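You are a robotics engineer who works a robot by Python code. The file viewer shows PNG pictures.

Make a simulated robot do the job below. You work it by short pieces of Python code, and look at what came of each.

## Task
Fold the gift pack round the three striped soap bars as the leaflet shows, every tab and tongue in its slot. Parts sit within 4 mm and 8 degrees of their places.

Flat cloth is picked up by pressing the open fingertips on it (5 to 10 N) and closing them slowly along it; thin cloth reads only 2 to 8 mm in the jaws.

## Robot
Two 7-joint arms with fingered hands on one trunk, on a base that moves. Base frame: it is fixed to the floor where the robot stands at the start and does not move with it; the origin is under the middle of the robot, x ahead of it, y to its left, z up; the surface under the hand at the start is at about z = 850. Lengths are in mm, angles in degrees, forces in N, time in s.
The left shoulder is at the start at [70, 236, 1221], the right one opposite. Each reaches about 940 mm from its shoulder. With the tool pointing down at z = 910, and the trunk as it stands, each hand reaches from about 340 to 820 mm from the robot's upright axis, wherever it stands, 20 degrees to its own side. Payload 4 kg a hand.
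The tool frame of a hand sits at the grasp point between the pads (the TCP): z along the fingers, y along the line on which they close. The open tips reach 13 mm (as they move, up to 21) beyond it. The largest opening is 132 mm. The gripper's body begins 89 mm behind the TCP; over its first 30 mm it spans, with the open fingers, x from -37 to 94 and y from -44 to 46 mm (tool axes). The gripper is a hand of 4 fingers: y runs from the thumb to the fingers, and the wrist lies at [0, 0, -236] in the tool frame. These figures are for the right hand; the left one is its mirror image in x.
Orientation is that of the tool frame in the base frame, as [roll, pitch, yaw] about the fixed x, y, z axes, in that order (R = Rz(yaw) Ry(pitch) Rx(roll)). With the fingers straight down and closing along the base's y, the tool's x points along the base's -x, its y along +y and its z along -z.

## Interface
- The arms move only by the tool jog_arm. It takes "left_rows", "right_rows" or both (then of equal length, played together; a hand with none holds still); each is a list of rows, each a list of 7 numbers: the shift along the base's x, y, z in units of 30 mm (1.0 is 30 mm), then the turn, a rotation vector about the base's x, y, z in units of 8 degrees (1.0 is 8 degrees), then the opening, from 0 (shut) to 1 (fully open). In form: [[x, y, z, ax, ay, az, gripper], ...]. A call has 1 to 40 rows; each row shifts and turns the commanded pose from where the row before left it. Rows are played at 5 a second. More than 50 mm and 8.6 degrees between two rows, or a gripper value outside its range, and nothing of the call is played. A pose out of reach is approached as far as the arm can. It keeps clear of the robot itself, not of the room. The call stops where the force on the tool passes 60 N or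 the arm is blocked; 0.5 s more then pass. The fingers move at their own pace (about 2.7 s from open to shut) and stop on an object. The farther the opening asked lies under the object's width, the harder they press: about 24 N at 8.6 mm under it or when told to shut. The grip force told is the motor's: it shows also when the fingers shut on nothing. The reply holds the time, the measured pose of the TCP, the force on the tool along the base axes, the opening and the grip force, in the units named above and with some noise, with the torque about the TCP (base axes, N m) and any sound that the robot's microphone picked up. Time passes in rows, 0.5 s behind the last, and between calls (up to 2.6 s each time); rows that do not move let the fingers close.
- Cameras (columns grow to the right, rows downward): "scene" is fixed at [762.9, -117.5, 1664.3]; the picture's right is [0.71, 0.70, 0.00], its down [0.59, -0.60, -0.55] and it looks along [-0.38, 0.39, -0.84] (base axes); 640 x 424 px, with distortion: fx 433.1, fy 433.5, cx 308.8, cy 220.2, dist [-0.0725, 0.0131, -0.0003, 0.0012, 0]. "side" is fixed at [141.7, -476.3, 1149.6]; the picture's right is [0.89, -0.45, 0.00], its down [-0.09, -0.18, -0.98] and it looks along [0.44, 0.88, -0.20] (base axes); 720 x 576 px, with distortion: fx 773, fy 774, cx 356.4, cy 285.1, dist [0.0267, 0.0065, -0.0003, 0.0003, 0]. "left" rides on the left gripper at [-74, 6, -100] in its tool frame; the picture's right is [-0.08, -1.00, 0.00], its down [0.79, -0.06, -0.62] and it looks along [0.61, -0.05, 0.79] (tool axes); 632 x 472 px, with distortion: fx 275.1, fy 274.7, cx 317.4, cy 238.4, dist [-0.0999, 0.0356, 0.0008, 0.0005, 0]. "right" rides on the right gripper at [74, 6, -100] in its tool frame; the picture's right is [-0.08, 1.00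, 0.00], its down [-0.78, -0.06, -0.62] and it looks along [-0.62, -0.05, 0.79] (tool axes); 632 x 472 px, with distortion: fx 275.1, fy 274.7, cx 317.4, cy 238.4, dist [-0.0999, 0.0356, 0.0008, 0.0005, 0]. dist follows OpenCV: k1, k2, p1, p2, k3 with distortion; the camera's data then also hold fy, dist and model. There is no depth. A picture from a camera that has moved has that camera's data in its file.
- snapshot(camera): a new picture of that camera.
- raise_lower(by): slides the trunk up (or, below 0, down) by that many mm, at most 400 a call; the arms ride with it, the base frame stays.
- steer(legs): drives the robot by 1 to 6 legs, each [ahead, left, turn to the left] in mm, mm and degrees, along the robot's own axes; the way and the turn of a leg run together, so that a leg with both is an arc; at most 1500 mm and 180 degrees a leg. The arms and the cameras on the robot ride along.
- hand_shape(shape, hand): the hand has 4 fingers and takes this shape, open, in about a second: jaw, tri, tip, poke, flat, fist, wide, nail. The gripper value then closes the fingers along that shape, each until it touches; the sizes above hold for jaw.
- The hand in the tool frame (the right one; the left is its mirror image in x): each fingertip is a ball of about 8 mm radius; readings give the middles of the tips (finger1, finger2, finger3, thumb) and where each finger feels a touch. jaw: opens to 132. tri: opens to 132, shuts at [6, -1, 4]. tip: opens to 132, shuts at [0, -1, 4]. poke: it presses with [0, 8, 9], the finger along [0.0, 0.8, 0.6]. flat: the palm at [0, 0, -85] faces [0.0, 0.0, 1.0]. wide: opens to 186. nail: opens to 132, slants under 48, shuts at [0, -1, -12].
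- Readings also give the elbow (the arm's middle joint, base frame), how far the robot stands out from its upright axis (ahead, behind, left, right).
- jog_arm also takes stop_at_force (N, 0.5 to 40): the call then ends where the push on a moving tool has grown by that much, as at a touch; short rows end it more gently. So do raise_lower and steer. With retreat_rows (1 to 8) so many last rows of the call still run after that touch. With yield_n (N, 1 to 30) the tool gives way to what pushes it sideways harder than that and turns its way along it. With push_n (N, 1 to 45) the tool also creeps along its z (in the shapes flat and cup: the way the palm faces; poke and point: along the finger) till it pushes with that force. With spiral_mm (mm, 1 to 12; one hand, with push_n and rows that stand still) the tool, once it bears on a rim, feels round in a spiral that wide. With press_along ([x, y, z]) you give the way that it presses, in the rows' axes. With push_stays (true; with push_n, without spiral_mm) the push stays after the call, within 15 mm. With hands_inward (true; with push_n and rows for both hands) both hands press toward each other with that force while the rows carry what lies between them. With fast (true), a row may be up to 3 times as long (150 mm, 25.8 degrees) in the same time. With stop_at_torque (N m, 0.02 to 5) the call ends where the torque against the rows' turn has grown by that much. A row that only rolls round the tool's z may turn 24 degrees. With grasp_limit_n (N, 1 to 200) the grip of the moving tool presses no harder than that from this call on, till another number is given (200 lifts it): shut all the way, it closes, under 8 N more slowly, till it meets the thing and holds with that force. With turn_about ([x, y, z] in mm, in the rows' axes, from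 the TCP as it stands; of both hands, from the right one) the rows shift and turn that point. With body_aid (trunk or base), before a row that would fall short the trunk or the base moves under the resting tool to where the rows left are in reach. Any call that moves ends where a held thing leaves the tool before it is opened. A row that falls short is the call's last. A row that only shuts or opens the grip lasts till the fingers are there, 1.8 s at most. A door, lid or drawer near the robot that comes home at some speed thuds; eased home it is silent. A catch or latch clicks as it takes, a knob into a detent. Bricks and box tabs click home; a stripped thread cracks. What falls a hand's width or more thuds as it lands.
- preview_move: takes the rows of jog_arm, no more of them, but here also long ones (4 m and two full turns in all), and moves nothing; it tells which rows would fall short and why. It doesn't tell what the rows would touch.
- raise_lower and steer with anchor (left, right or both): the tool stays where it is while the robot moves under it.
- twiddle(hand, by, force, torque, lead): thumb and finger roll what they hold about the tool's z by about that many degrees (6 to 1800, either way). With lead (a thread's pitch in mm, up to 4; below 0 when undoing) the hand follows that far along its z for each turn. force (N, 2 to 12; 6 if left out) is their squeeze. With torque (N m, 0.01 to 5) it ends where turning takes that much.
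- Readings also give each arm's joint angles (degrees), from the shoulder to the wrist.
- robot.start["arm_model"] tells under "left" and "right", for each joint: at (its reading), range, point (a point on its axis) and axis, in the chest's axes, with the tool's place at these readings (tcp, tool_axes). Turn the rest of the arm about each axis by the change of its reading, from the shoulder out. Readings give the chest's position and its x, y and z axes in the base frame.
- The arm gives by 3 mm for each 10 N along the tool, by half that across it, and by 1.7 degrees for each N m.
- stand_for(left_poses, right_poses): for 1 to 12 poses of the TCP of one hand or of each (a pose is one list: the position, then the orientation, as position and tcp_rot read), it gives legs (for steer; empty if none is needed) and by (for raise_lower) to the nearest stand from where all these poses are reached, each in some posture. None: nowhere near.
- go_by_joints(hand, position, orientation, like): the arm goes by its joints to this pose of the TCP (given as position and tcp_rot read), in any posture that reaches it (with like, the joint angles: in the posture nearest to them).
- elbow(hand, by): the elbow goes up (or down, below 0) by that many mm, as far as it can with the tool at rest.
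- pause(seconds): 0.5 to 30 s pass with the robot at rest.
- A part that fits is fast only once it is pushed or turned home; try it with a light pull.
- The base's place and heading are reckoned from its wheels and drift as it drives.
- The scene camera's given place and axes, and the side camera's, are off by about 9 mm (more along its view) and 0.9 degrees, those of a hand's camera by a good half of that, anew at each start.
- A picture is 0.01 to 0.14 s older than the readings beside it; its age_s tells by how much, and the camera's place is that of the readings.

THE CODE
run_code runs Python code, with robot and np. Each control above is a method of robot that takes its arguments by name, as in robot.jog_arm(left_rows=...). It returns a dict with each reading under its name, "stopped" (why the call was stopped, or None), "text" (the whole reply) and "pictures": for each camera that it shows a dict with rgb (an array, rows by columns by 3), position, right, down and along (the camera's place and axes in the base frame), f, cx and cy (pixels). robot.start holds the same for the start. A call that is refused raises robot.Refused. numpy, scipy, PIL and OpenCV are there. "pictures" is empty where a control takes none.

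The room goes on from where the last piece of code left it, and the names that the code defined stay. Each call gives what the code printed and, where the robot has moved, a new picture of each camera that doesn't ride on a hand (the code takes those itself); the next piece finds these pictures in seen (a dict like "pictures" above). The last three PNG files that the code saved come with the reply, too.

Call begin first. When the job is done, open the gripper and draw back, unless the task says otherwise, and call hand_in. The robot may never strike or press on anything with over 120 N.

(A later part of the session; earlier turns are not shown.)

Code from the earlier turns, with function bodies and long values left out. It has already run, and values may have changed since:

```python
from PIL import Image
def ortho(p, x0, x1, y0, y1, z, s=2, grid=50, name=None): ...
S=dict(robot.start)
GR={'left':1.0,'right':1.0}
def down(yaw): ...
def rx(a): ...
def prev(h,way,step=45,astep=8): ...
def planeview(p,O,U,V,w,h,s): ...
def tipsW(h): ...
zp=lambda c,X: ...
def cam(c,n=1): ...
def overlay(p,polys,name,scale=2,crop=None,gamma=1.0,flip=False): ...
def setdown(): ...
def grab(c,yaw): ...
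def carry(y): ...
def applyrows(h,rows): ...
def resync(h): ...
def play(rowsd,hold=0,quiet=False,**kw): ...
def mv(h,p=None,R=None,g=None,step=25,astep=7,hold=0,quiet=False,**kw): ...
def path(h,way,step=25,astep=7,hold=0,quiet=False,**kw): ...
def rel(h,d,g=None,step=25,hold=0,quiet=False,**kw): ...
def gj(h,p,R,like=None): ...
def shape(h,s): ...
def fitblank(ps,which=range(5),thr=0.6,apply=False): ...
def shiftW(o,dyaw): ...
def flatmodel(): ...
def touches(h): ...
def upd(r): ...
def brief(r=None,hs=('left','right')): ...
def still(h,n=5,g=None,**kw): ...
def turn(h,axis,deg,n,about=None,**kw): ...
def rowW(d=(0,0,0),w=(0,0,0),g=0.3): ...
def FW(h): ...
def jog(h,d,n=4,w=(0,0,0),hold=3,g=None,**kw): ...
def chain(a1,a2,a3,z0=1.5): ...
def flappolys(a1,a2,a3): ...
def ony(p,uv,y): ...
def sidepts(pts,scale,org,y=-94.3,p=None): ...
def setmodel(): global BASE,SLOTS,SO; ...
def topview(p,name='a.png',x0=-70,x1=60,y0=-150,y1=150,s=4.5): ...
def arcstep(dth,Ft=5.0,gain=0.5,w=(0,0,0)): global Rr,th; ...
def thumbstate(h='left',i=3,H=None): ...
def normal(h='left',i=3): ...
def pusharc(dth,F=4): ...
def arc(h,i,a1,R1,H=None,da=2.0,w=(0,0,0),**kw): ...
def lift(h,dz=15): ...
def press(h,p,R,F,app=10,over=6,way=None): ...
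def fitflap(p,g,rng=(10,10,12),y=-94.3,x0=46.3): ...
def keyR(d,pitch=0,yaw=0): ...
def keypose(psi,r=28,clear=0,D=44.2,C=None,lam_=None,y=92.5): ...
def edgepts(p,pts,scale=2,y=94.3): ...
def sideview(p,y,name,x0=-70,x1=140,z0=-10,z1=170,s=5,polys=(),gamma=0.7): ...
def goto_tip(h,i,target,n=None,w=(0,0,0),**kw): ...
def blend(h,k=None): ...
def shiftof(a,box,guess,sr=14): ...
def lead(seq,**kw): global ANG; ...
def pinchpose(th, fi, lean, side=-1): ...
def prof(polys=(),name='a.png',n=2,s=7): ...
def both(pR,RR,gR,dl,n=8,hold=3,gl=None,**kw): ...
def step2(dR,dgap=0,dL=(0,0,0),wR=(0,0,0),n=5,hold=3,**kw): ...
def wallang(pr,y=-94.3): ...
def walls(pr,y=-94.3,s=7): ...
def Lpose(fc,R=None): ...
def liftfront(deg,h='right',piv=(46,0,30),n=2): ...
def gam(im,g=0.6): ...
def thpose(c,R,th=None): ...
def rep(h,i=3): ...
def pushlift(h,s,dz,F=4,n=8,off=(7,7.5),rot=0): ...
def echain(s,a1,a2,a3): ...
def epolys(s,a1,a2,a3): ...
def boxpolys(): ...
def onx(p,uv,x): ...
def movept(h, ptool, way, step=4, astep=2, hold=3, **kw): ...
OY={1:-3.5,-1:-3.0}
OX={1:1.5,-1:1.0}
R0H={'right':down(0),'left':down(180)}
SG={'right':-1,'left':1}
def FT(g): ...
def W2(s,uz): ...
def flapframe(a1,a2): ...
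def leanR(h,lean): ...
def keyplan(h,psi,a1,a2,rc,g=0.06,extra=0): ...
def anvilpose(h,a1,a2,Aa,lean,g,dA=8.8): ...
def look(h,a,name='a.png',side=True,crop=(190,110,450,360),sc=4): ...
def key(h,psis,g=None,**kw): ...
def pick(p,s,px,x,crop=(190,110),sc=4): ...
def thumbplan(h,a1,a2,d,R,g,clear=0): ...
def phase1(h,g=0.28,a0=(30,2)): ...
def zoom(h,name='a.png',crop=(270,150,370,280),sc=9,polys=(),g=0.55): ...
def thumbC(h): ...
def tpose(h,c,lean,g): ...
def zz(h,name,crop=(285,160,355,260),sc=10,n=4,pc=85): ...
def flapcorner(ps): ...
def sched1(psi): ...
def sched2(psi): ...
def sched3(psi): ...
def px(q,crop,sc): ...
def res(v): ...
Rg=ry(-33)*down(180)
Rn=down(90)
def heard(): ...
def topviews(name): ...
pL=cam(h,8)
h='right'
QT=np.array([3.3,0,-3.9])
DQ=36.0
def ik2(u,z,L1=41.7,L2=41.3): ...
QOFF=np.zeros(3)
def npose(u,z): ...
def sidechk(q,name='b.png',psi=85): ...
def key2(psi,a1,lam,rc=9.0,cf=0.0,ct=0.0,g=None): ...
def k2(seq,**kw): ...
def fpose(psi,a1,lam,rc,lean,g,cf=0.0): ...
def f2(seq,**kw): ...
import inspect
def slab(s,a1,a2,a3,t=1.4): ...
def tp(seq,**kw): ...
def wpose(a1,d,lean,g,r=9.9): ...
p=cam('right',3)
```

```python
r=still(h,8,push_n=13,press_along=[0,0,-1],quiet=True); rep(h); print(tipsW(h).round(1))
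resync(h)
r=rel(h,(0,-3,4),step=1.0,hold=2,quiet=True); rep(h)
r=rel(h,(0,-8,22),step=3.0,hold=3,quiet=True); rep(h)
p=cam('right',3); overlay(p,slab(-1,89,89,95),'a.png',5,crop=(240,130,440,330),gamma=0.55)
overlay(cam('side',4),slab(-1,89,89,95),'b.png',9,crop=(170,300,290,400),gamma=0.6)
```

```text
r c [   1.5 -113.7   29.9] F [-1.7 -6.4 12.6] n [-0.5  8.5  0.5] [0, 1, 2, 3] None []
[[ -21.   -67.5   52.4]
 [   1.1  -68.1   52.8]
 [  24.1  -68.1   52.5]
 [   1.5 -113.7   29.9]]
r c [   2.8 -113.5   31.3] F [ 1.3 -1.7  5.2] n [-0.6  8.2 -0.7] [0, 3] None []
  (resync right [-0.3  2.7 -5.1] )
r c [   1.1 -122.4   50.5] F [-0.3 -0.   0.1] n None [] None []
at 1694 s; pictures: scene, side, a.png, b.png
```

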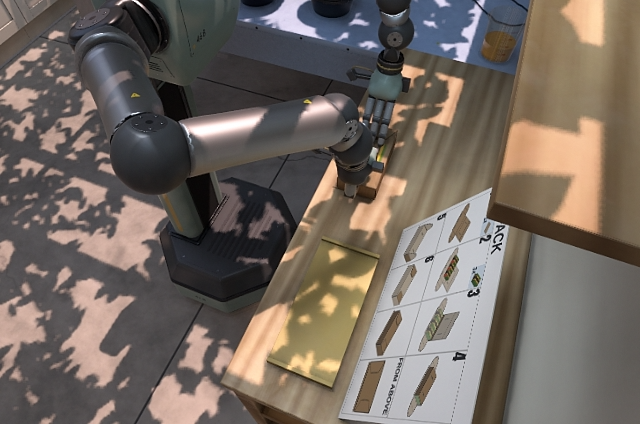

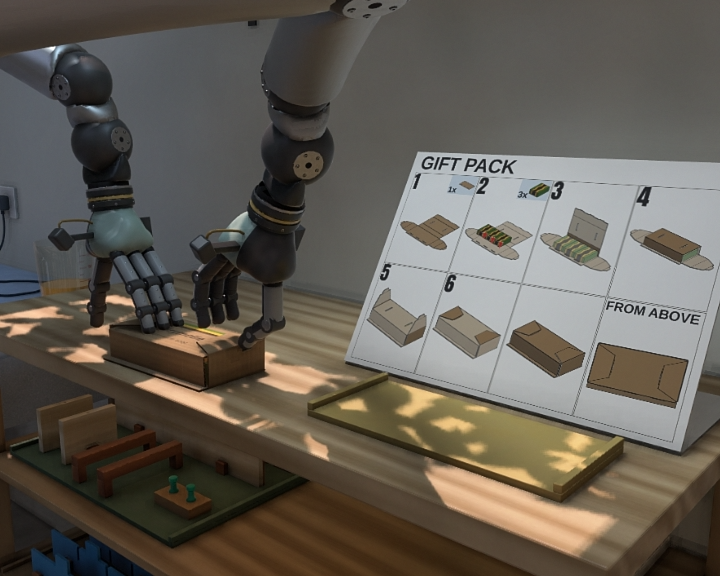

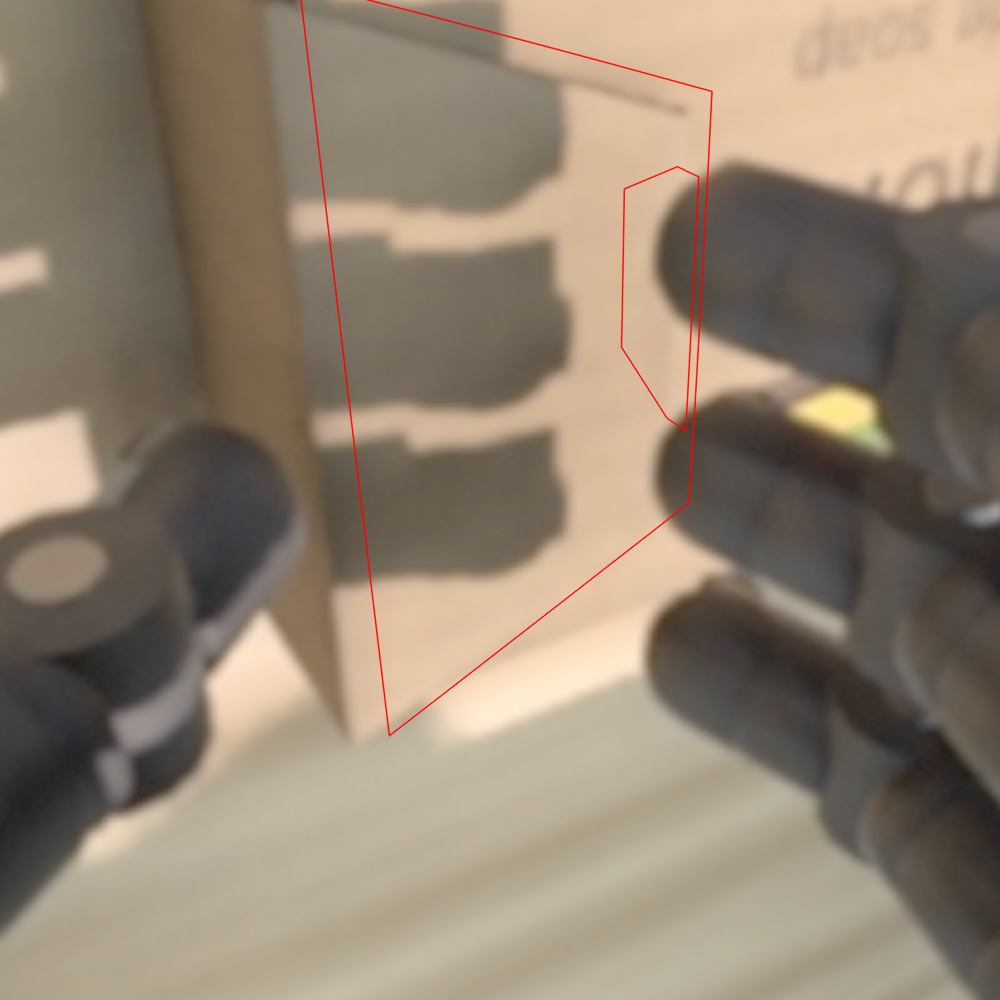

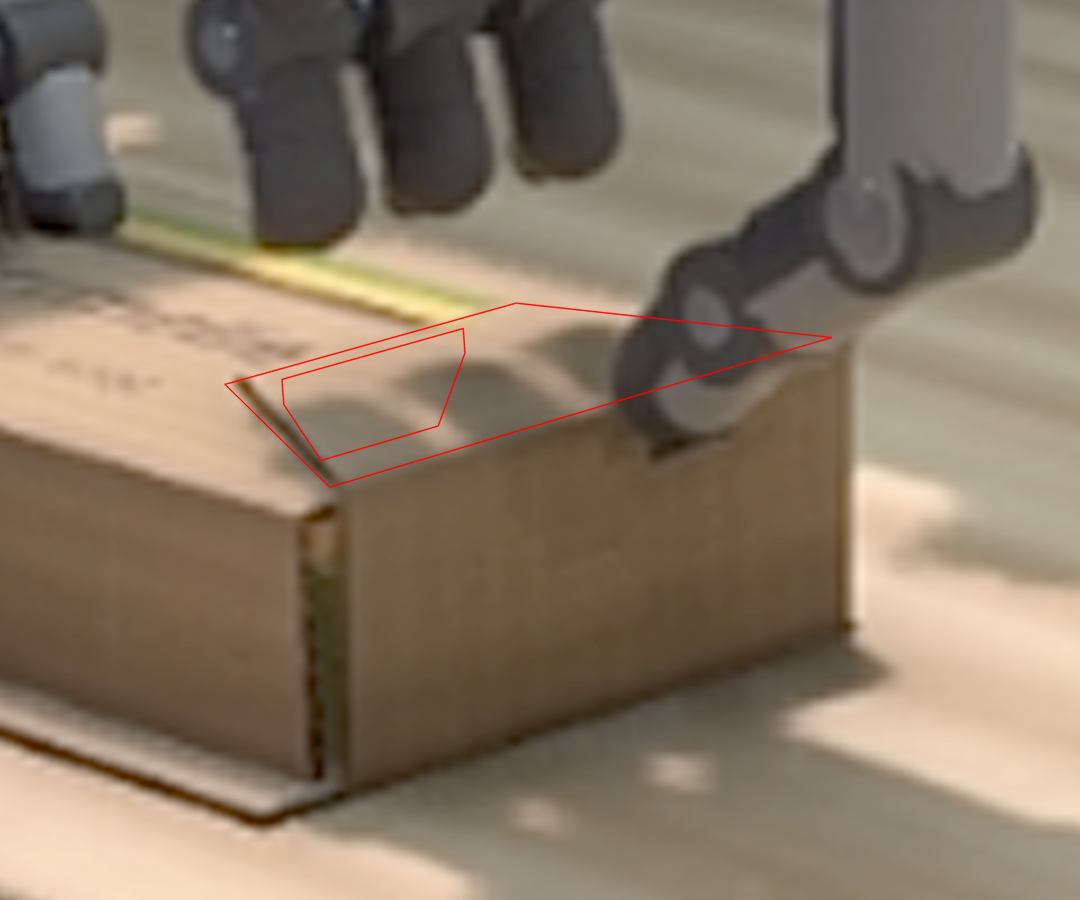

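```python
r=rel('right',(0,-15,45),step=10,quiet=True)
r=mv('right',[-40,-230,170],R0H['right'],step=20,astep=5,quiet=True)
resync('left'); upd(robot.jog_arm(left_rows=[rowW((0,0,3.5),g=1.0)]*7+[rowW(g=1.0)]*2)); resync('left')
print(heard() if callable(heard) else '', tipsW('left').round(1))
h='left'
mv(h,[0,80,85],down(180),step=10,astep=3,quiet=True); print(GR)
mv(h,[0,60,80],down(180),step=10,astep=3,quiet=True)
V=topviews('a.png')
overlay(cam('side',6),[],'b.png',5,crop=(90,290,300,410),gamma=0.6)
```

```text
[] [[-23.7  31.1  60.3]
 [ -1.2  31.2  60. ]
 [ 22.4  31.2  60. ]
 [ -1.1 180.5  46.6]]
{'left': 1.0, 'right': 0.245}
L1 [-68.   41.  166.6]
L2 [-68.5  25.2 167.5]
R2 [-67.  -34.5 167.2]
R1 [-67.6 -49.6 166.2]
at 1708 s; pictures: scene, side, a.png, b.png
```

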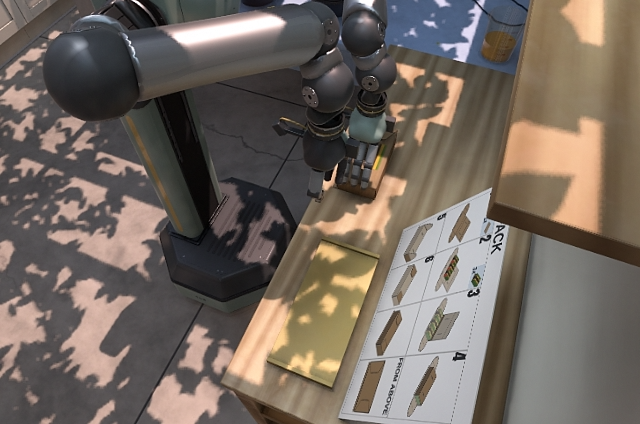

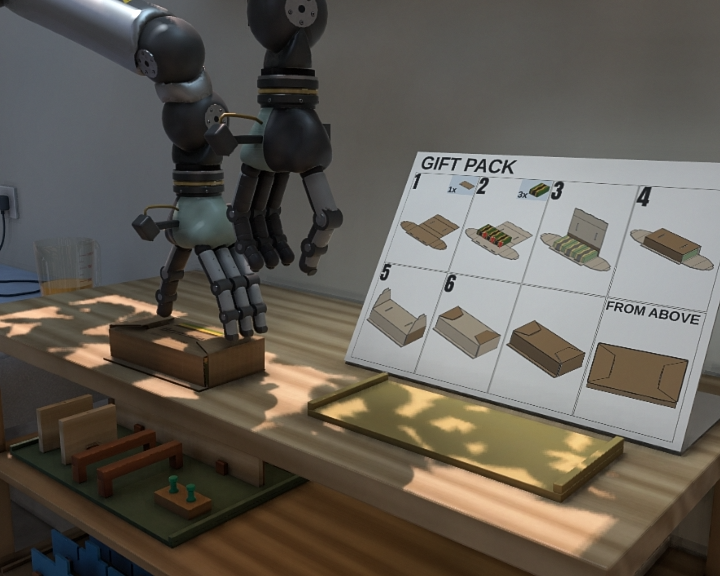

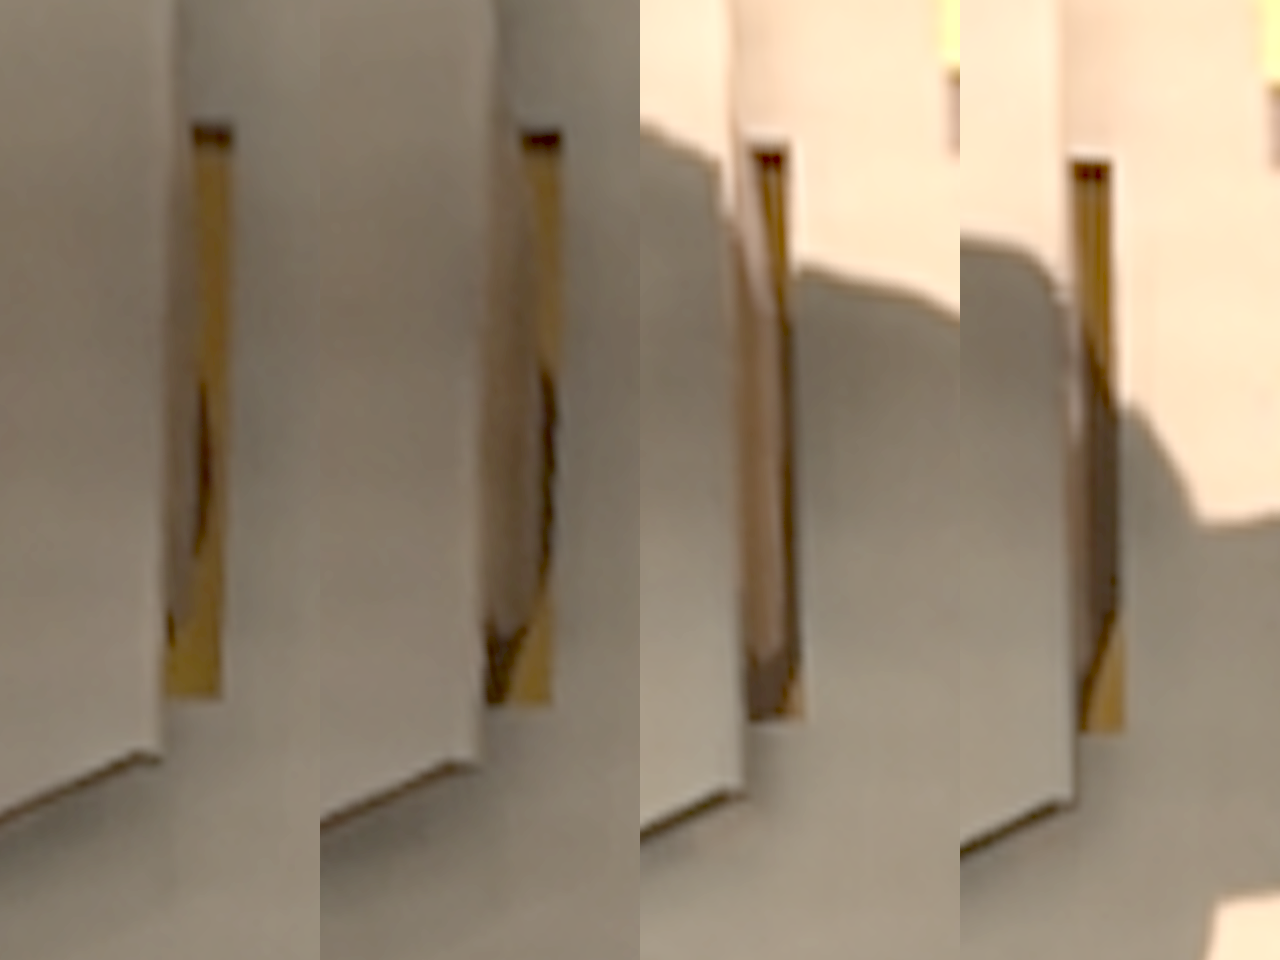

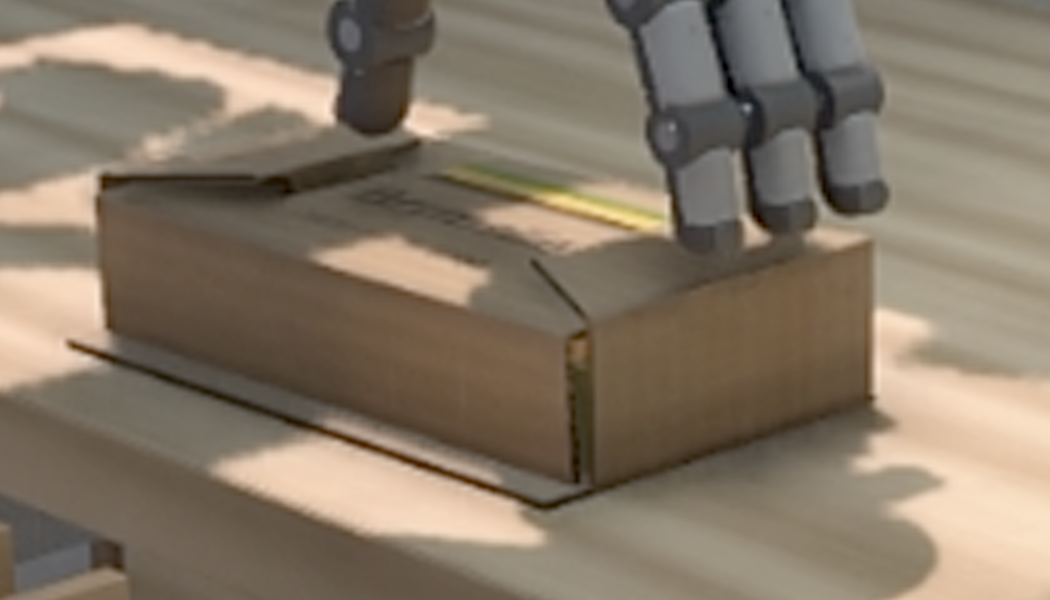

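```python
mv('right',[-50,-285,190],R0H['right'],g=1.0,step=15,astep=5,quiet=True,hold=4)
h='left'
path(h,[([0,-40,105],down(180),1.0),([-108,-40,95],Rg,1.0)],step=15,astep=5,quiet=True,stop_at_force=4); print(S['_last']['stopped'])
FV={}
for k,y in (('R',-78),('M',-7),('L',64)):
    r=mv(h,[-108,y,40],Rg,step=12,astep=4,hold=4,quiet=True,stop_at_force=4); print(r['stopped']); FV[k]=cam(h,6); print(FV[k]['position'])
ims=[]
for k,y0 in (('L',105),('R',-40)):
    im=planeview(FV[k],(-24,y0,60),(0,-1,0),(0,0,-1),80,65,8); ims.append(np.clip((im/255.)**0.6*255,0,255).astype(np.uint8))
Image.fromarray(np.hstack(ims)).save('a.png')
overlay(FV['M'],[],'b.png',3,crop=(130,60,500,330),gamma=0.6,flip=False)
```

```text
None
None
[-217.4  -77.6   84.3]
None
[-218.    -5.5   83.8]
None
[-217.    65.4   83.9]
at 1728 s; pictures: scene, side, a.png, b.png
```

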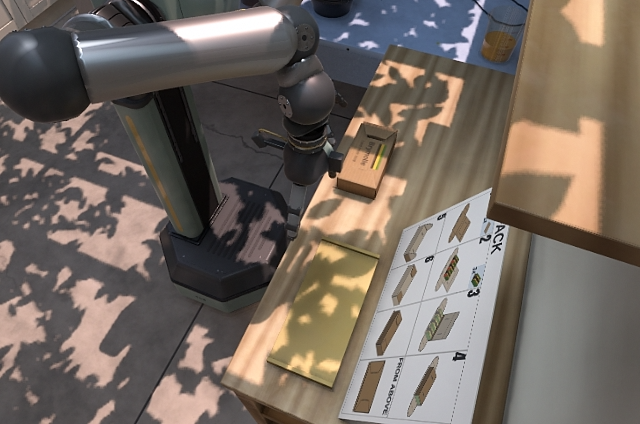

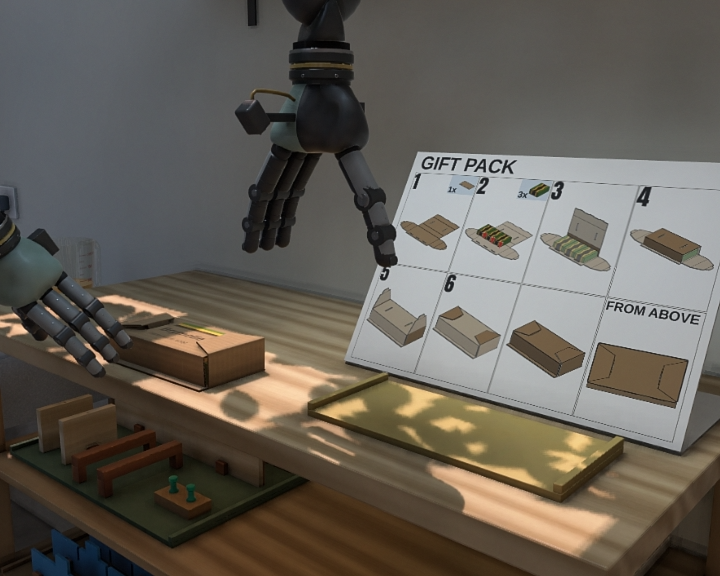

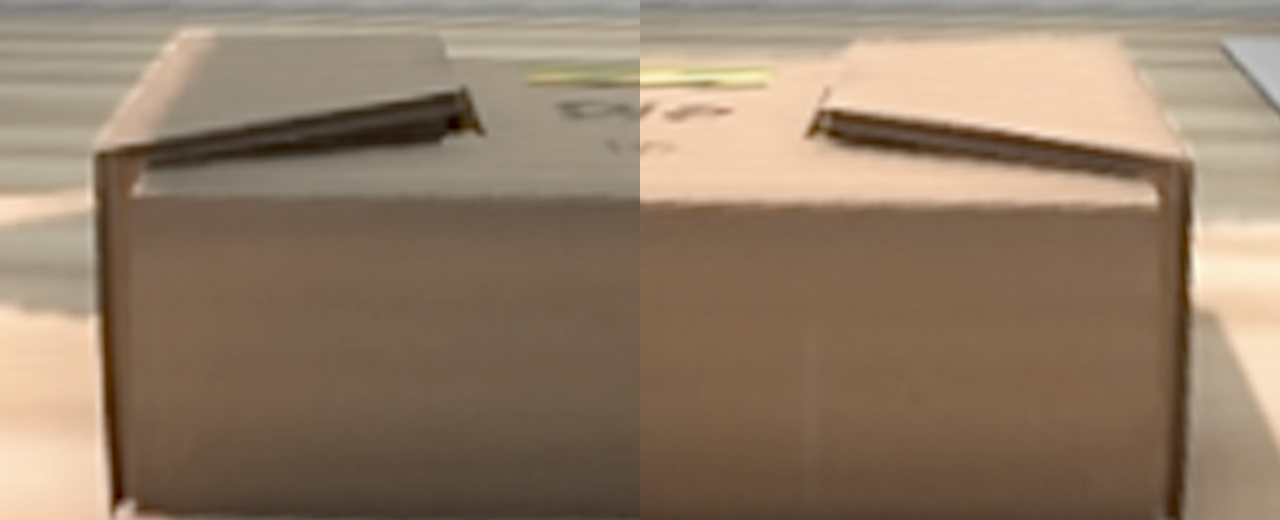

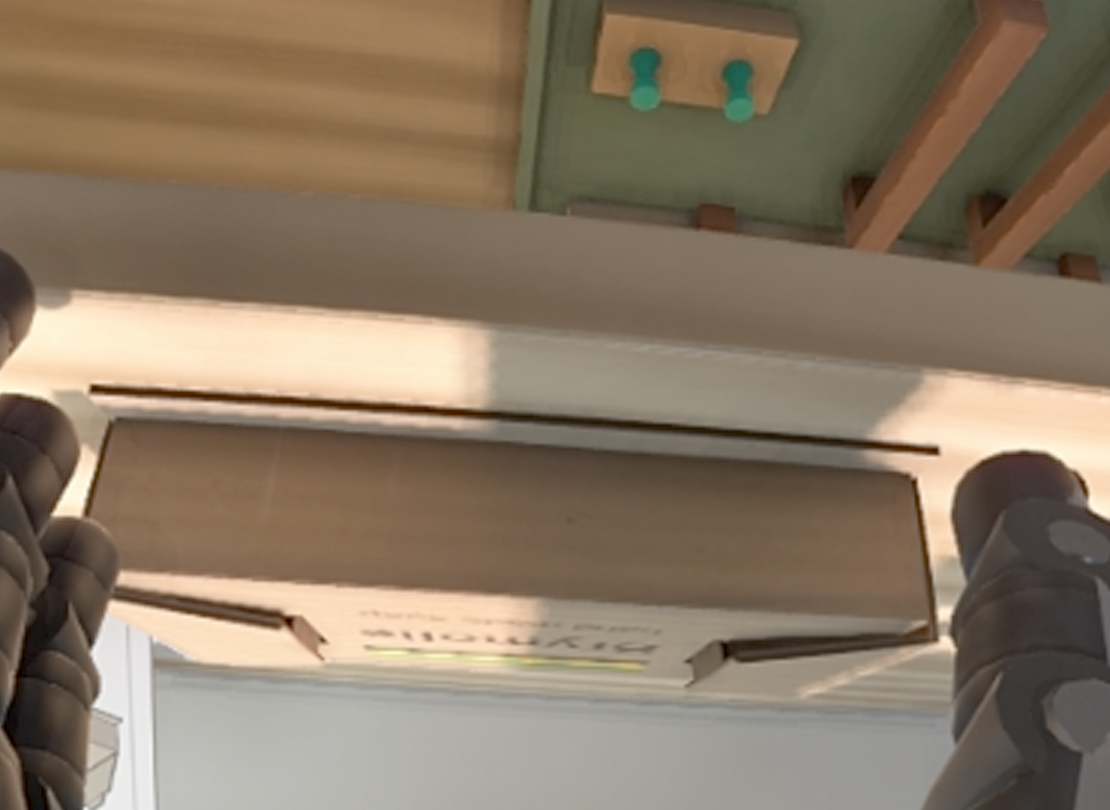

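```python
h='left'
path(h,[([-108,64,100],Rg,1.0),([2,126,85],down(180),1.0)],step=15,astep=5,quiet=True,stop_at_force=4); print(S['_last']['stopped'])
R=down(180)
press('left',np.array([2.5,53,54.])-R.apply([0,74,4.7]),R,12); print(tipsW(h).round(1)); rep(h,1)
overlay(cam('side',6),[],'b.png',8,crop=(95,295,215,375),gamma=0.6)
resync('left'); upd(robot.jog_arm(left_rows=[rowW((0,0,1.0),g=1.0)]*14+[rowW((0,0,4),g=1.0)]*4+[rowW(g=1.0)]*2)); resync('left'); rep(h,1)
overlay(cam('side',6),[],'c.png',8,crop=(95,295,215,375),gamma=0.6)
```

```text
None
L [  2.4 124.3  53.2] z [   0   -3 -100] y [   0 -100    3] meanF [-0.8 -0.5  8.2] gap 131.5 gf 0.2 q [ 116   22 -127  106  -57   16   83]
    touch tool [[-23.2, 73.7, 11.1], [0.1, 74.0, 10.9], [22.6, 74.3, 10.5], None] W [[-21.0, 50.4, 44.1], [2.3, 50.1, 44.4], [24.8, 49.7, 44.8], None]
[[-20.3  50.2  50.4]
 [  2.2  50.3  50.2]
 [ 25.8  50.3  50.3]
 [  2.4 200.2  48.3]]
l c [ 2.2 50.3 50.2] F [-0.8 -0.5  8.2] n [ 0.1 -0.3 -5.8] [0, 1, 2] None []
l c [ 3.  53.8 70.2] F [-0.1  0.3 -0.1] n None [] None []
at 1745 s; pictures: scene, side, b.png, c.png
```

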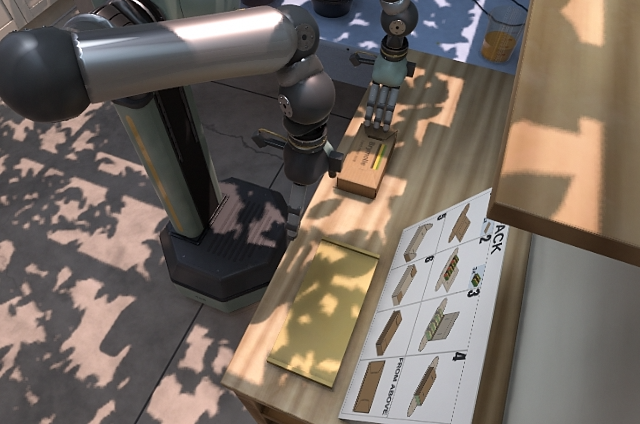

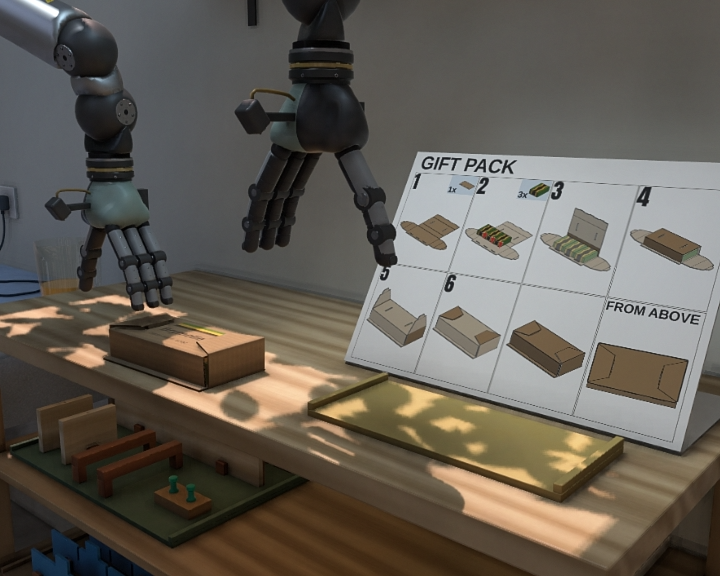

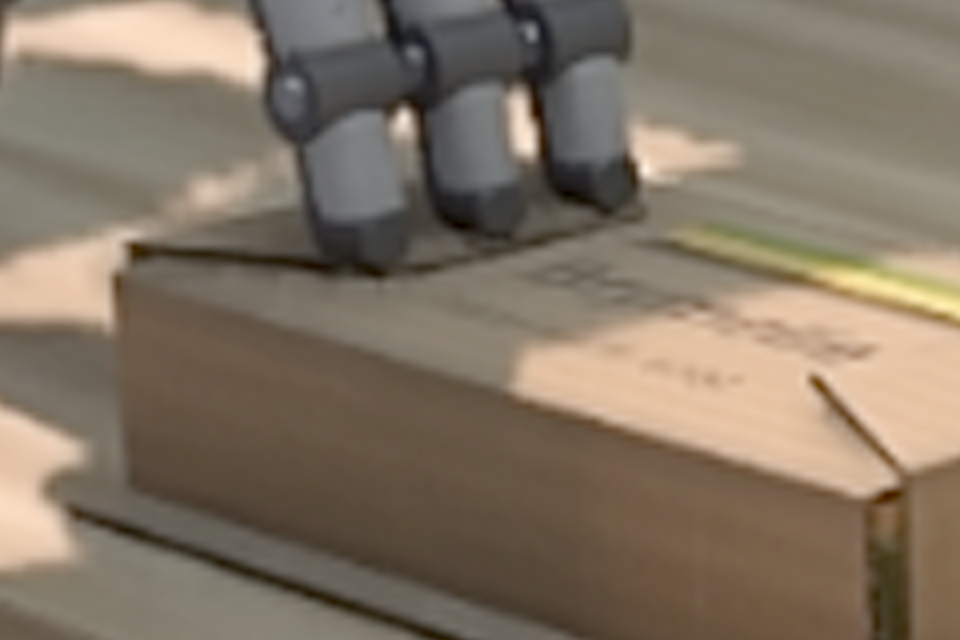

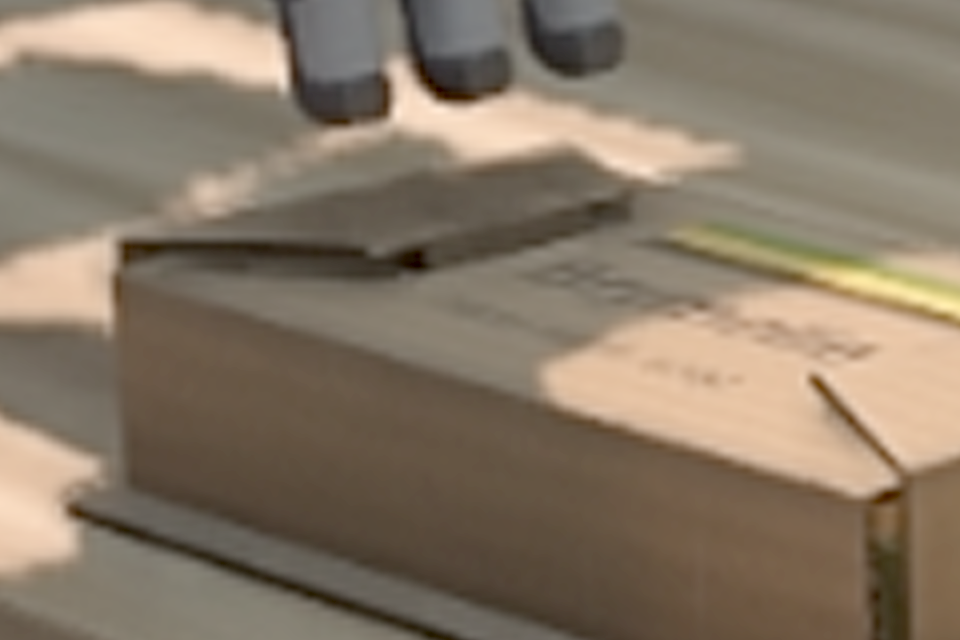

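```python
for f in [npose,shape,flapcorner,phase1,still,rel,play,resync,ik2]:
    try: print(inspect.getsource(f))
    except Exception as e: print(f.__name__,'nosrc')
print({k:v.as_matrix().round(2).tolist() for k,v in R0H.items()}, SG, OX, OY)
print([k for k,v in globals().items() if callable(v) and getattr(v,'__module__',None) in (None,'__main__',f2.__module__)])
import linecache
ks=[k for k in linecache.cache.keys() if not k.startswith('/')]; print(len(ks),ks[-5:])
```

```text
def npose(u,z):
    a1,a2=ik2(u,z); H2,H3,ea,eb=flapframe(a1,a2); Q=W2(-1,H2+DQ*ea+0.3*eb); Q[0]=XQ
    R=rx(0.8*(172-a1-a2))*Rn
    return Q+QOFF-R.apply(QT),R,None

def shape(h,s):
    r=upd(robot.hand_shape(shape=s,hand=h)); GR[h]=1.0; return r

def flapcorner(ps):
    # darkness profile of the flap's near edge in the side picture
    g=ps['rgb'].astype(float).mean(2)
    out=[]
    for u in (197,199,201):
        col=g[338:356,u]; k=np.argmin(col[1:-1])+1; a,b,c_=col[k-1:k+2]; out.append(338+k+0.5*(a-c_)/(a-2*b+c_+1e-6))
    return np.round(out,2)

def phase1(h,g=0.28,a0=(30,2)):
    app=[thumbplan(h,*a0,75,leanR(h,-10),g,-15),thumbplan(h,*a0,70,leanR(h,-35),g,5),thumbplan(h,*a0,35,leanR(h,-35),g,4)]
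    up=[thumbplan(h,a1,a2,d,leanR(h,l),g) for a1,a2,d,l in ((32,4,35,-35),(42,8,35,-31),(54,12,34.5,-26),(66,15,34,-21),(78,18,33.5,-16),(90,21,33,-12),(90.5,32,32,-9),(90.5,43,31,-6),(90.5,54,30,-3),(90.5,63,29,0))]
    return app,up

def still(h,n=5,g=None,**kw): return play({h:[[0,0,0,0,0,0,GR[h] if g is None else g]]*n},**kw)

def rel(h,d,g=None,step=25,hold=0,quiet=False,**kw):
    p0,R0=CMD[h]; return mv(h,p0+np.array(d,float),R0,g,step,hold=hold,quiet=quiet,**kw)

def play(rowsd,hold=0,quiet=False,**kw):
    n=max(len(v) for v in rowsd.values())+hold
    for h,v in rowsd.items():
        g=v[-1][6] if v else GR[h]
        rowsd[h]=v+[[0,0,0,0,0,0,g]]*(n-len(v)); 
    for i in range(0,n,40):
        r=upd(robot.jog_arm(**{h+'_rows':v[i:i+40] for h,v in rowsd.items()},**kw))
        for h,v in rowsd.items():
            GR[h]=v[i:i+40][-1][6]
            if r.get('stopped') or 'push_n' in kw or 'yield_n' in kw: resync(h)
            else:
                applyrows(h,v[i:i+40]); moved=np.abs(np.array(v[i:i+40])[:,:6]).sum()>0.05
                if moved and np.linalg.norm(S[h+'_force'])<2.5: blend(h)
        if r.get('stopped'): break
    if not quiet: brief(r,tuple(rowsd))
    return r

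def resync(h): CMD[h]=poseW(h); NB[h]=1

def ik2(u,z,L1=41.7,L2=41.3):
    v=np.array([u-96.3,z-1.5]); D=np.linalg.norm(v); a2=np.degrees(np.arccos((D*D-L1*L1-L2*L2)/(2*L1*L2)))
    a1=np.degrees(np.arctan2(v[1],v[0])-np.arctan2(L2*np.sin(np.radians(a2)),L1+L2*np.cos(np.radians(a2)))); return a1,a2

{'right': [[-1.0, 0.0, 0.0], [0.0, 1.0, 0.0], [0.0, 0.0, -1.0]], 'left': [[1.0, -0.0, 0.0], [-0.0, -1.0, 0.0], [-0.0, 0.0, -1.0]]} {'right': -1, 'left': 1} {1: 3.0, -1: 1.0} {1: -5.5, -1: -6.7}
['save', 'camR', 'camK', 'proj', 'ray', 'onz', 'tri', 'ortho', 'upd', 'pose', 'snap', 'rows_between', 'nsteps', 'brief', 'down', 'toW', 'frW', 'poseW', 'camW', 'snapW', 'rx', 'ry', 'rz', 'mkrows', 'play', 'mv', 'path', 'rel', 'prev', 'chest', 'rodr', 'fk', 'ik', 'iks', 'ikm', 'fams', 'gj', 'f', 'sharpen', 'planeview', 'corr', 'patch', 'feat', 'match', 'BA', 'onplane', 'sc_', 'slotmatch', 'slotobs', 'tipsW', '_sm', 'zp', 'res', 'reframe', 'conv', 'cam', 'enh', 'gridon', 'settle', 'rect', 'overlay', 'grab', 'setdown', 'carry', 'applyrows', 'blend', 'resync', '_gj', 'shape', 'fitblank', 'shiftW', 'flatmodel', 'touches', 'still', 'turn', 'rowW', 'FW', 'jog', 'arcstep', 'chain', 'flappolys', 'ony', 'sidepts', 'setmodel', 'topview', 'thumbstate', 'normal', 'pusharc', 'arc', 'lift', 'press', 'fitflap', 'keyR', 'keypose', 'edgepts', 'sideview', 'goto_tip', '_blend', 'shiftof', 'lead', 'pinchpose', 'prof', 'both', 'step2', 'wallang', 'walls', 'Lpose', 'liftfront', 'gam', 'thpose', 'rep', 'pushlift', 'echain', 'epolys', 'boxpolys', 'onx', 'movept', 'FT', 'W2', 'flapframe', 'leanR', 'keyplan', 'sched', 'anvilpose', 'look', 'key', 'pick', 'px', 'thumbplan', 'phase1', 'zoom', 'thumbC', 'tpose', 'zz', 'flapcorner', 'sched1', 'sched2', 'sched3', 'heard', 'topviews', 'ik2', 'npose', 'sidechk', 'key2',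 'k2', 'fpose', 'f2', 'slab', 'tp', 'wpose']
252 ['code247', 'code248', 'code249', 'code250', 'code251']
at 1745 s; pictures: none, as the robot has not moved
```

```python
ims=[]
for pp in (pL,FV['L']):
    print(pp['position'])
    im=planeview(pp,np.array([-23.,100,60]),np.array([0,-1.,0]),np.array([0,0,-1.]),70,32,18); im=np.clip((im/255.)**0.55*255,0,255).astype(np.uint8); ims.append(im)
Image.fromarray(np.vstack(ims)).save('a.png')
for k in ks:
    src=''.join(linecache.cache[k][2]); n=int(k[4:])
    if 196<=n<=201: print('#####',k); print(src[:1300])
```

```text
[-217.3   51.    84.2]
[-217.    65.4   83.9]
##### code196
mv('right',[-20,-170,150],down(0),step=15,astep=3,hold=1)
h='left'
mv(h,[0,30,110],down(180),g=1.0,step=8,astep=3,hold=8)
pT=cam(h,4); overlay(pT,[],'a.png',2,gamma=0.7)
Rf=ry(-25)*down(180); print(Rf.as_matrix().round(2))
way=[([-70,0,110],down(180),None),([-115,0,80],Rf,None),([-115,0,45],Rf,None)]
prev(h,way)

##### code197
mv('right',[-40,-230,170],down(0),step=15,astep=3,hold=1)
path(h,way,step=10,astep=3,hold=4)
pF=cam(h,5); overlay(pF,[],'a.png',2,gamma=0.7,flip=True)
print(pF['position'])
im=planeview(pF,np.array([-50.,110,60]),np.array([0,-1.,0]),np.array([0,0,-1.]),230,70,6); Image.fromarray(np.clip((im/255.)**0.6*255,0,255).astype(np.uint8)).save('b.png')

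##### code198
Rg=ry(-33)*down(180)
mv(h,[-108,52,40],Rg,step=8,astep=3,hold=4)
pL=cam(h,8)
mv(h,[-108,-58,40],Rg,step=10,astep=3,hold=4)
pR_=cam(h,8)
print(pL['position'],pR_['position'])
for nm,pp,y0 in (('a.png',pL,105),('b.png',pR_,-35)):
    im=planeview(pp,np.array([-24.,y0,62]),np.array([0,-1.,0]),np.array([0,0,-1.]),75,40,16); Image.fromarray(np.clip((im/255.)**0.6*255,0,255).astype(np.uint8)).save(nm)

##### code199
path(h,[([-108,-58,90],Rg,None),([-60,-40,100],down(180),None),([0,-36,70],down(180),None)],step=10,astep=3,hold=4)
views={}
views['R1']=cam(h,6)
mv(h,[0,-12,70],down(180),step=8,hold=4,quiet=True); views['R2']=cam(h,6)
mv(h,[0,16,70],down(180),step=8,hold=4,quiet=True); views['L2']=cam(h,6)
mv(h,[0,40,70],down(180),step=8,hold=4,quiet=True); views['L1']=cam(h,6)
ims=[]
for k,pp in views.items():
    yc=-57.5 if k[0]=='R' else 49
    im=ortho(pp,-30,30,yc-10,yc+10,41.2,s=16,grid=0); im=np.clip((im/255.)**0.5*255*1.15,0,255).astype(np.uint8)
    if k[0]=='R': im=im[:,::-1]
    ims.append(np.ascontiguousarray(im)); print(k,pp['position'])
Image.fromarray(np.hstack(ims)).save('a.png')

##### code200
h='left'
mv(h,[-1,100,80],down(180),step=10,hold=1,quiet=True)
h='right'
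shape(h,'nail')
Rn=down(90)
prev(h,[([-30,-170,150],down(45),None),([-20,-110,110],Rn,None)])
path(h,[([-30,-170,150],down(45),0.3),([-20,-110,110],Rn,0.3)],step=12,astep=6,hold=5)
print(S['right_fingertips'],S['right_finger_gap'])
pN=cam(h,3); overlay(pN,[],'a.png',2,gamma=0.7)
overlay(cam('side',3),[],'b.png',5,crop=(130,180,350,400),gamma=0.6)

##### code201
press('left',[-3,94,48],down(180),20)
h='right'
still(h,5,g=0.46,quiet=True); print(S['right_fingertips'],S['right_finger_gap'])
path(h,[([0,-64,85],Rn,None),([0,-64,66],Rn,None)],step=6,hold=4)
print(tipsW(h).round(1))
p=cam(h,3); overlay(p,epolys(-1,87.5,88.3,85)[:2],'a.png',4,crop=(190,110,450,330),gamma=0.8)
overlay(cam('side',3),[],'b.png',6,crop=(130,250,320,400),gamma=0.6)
at 1745 s; pictures: a.png
```

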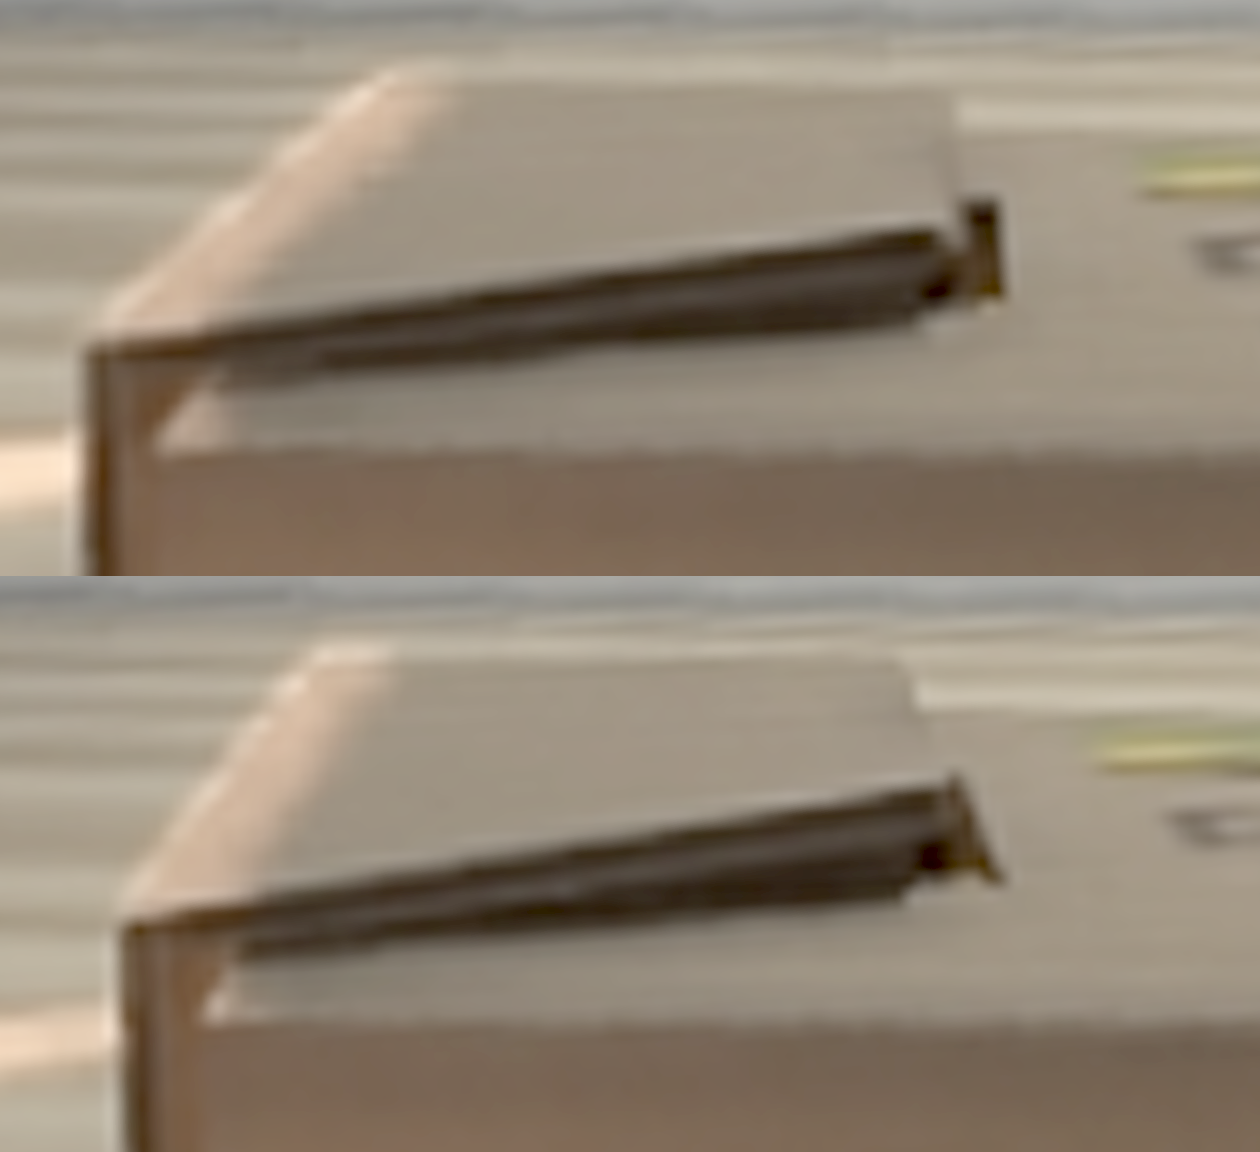

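```python
h='left'
mv(h,[0,165,140],down(180),step=15,quiet=True)
shape(h,'nail'); resync(h)
OY[1]=-8.5; OY[-1]=-8.0; OX[1]=4.0
def nposeL(u,z):
    a1,a2=ik2(u,z); H2,H3,ea,eb=flapframe(a1,a2); Q=W2(1,H2+DQ*ea+0.3*eb); Q[0]=XQL
    R=rx(-0.8*(172-a1-a2))*Rn
    return Q+QOFF-R.apply(QT*[-1,1,1]),R,None
XQL=4.0
way=[([-10,140,130],down(135),0.40),([0,85,110],Rn,0.40),([4,51,80],Rn,None),([4,51,64],Rn,None)]
prev(h,way); prev(h,way[:3]+[nposeL(*q) for q in [(60,56),(82,60),(110,58),(110,38.5)]])
R=leanR('right',-5); pr=np.array([-1,-35,44.])-R.apply([0,74,4.7]); print(pr)
mv('right',pr+[0,-10,45],R,step=15,astep=4,quiet=True,stop_at_force=4)
press('right',pr,R,17); print(tipsW('right').round(1)); rep('right',1)
```

```text
PREVIEW 15 rows: every row is in reach
left fingertips at the last pose, as now bent (base frame): [[253.0, 495.0, 925.0], [287.0, 485.0, 908.0], [273.0, 454.0, 924.0], [424.0, 547.0, 911.0]]
PREVIEW 22 rows: every row is in reach
left fingertips at the last pose, as now bent (base frame): [[232.0, 542.0, 880.0], [268.0, 527.0, 878.0], [249.0, 507.0, 904.0], [404.0, 590.0, 881.0]]
[  -1.  -109.1   42.2]
R [  -0.  -108.1   41.1] z [  1  12 -99] y [ 0 99 12] meanF [-1.1 -3.7 14. ] gap 131.2 gf 0.1 q [ 111   29 -123  105  -57   14   73]
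    touch tool [[22.6, 74.1, 11.9], [0.1, 73.8, 10.9], [-22.9, 73.4, 11.3], None] W [[-22.7, -33.1, 38.3], [-0.2, -33.5, 39.4], [22.8, -33.8, 39.1], None]
[[ -22.8  -34.4   45.1]
 [   0.1  -34.7   46.1]
 [  23.2  -33.5   45.5]
 [   0.2 -182.7   28.2]]
r c [  0.1 -34.7  46.1] F [-1.1 -3.7 14. ] n [-0.3  1.2 -6.7] [0, 1, 2] None []
at 1763 s; pictures: scene, side
```

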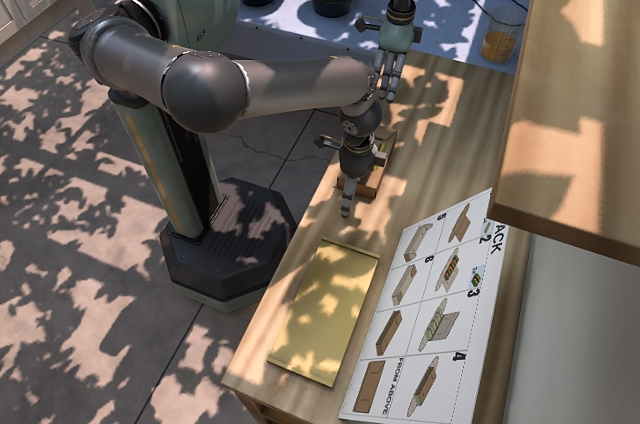

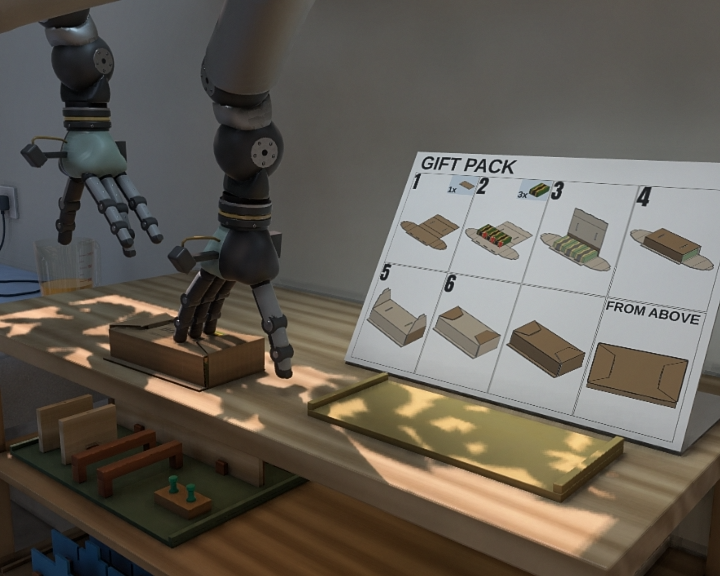

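```python
h='left'
r=path(h,way,step=10,astep=6,hold=5,quiet=True); print(r['stopped'])
print(S['left_fingertips'],S['left_finger_gap']); print(tipsW(h).round(1))
p=cam(h,4); im=ortho(p,-56,64,25,100,46,s=9,grid=10,name='a.png')
overlay(p,slab(1,87.7,88,90)[:1],'c.png',4,crop=(190,110,450,330),gamma=0.7)
ps=cam('side',4); overlay(ps,slab(1,87.7,88,90)[:1],'b.png',7,crop=(80,250,230,380),gamma=0.6)
```

```text
None
[[-23.4, 101.4, -12.0], [0.0, 33.6, -8.2], [22.9, 101.8, -12.1], [0.3, -35.5, -9.7]] 52.7
[[-97.1  74.7  77.6]
 [-29.3  51.5  73.7]
 [-97.4  28.4  77.6]
 [ 39.9  51.3  75. ]]
at 1769 s; pictures: scene, side, a.png, c.png, b.png
```

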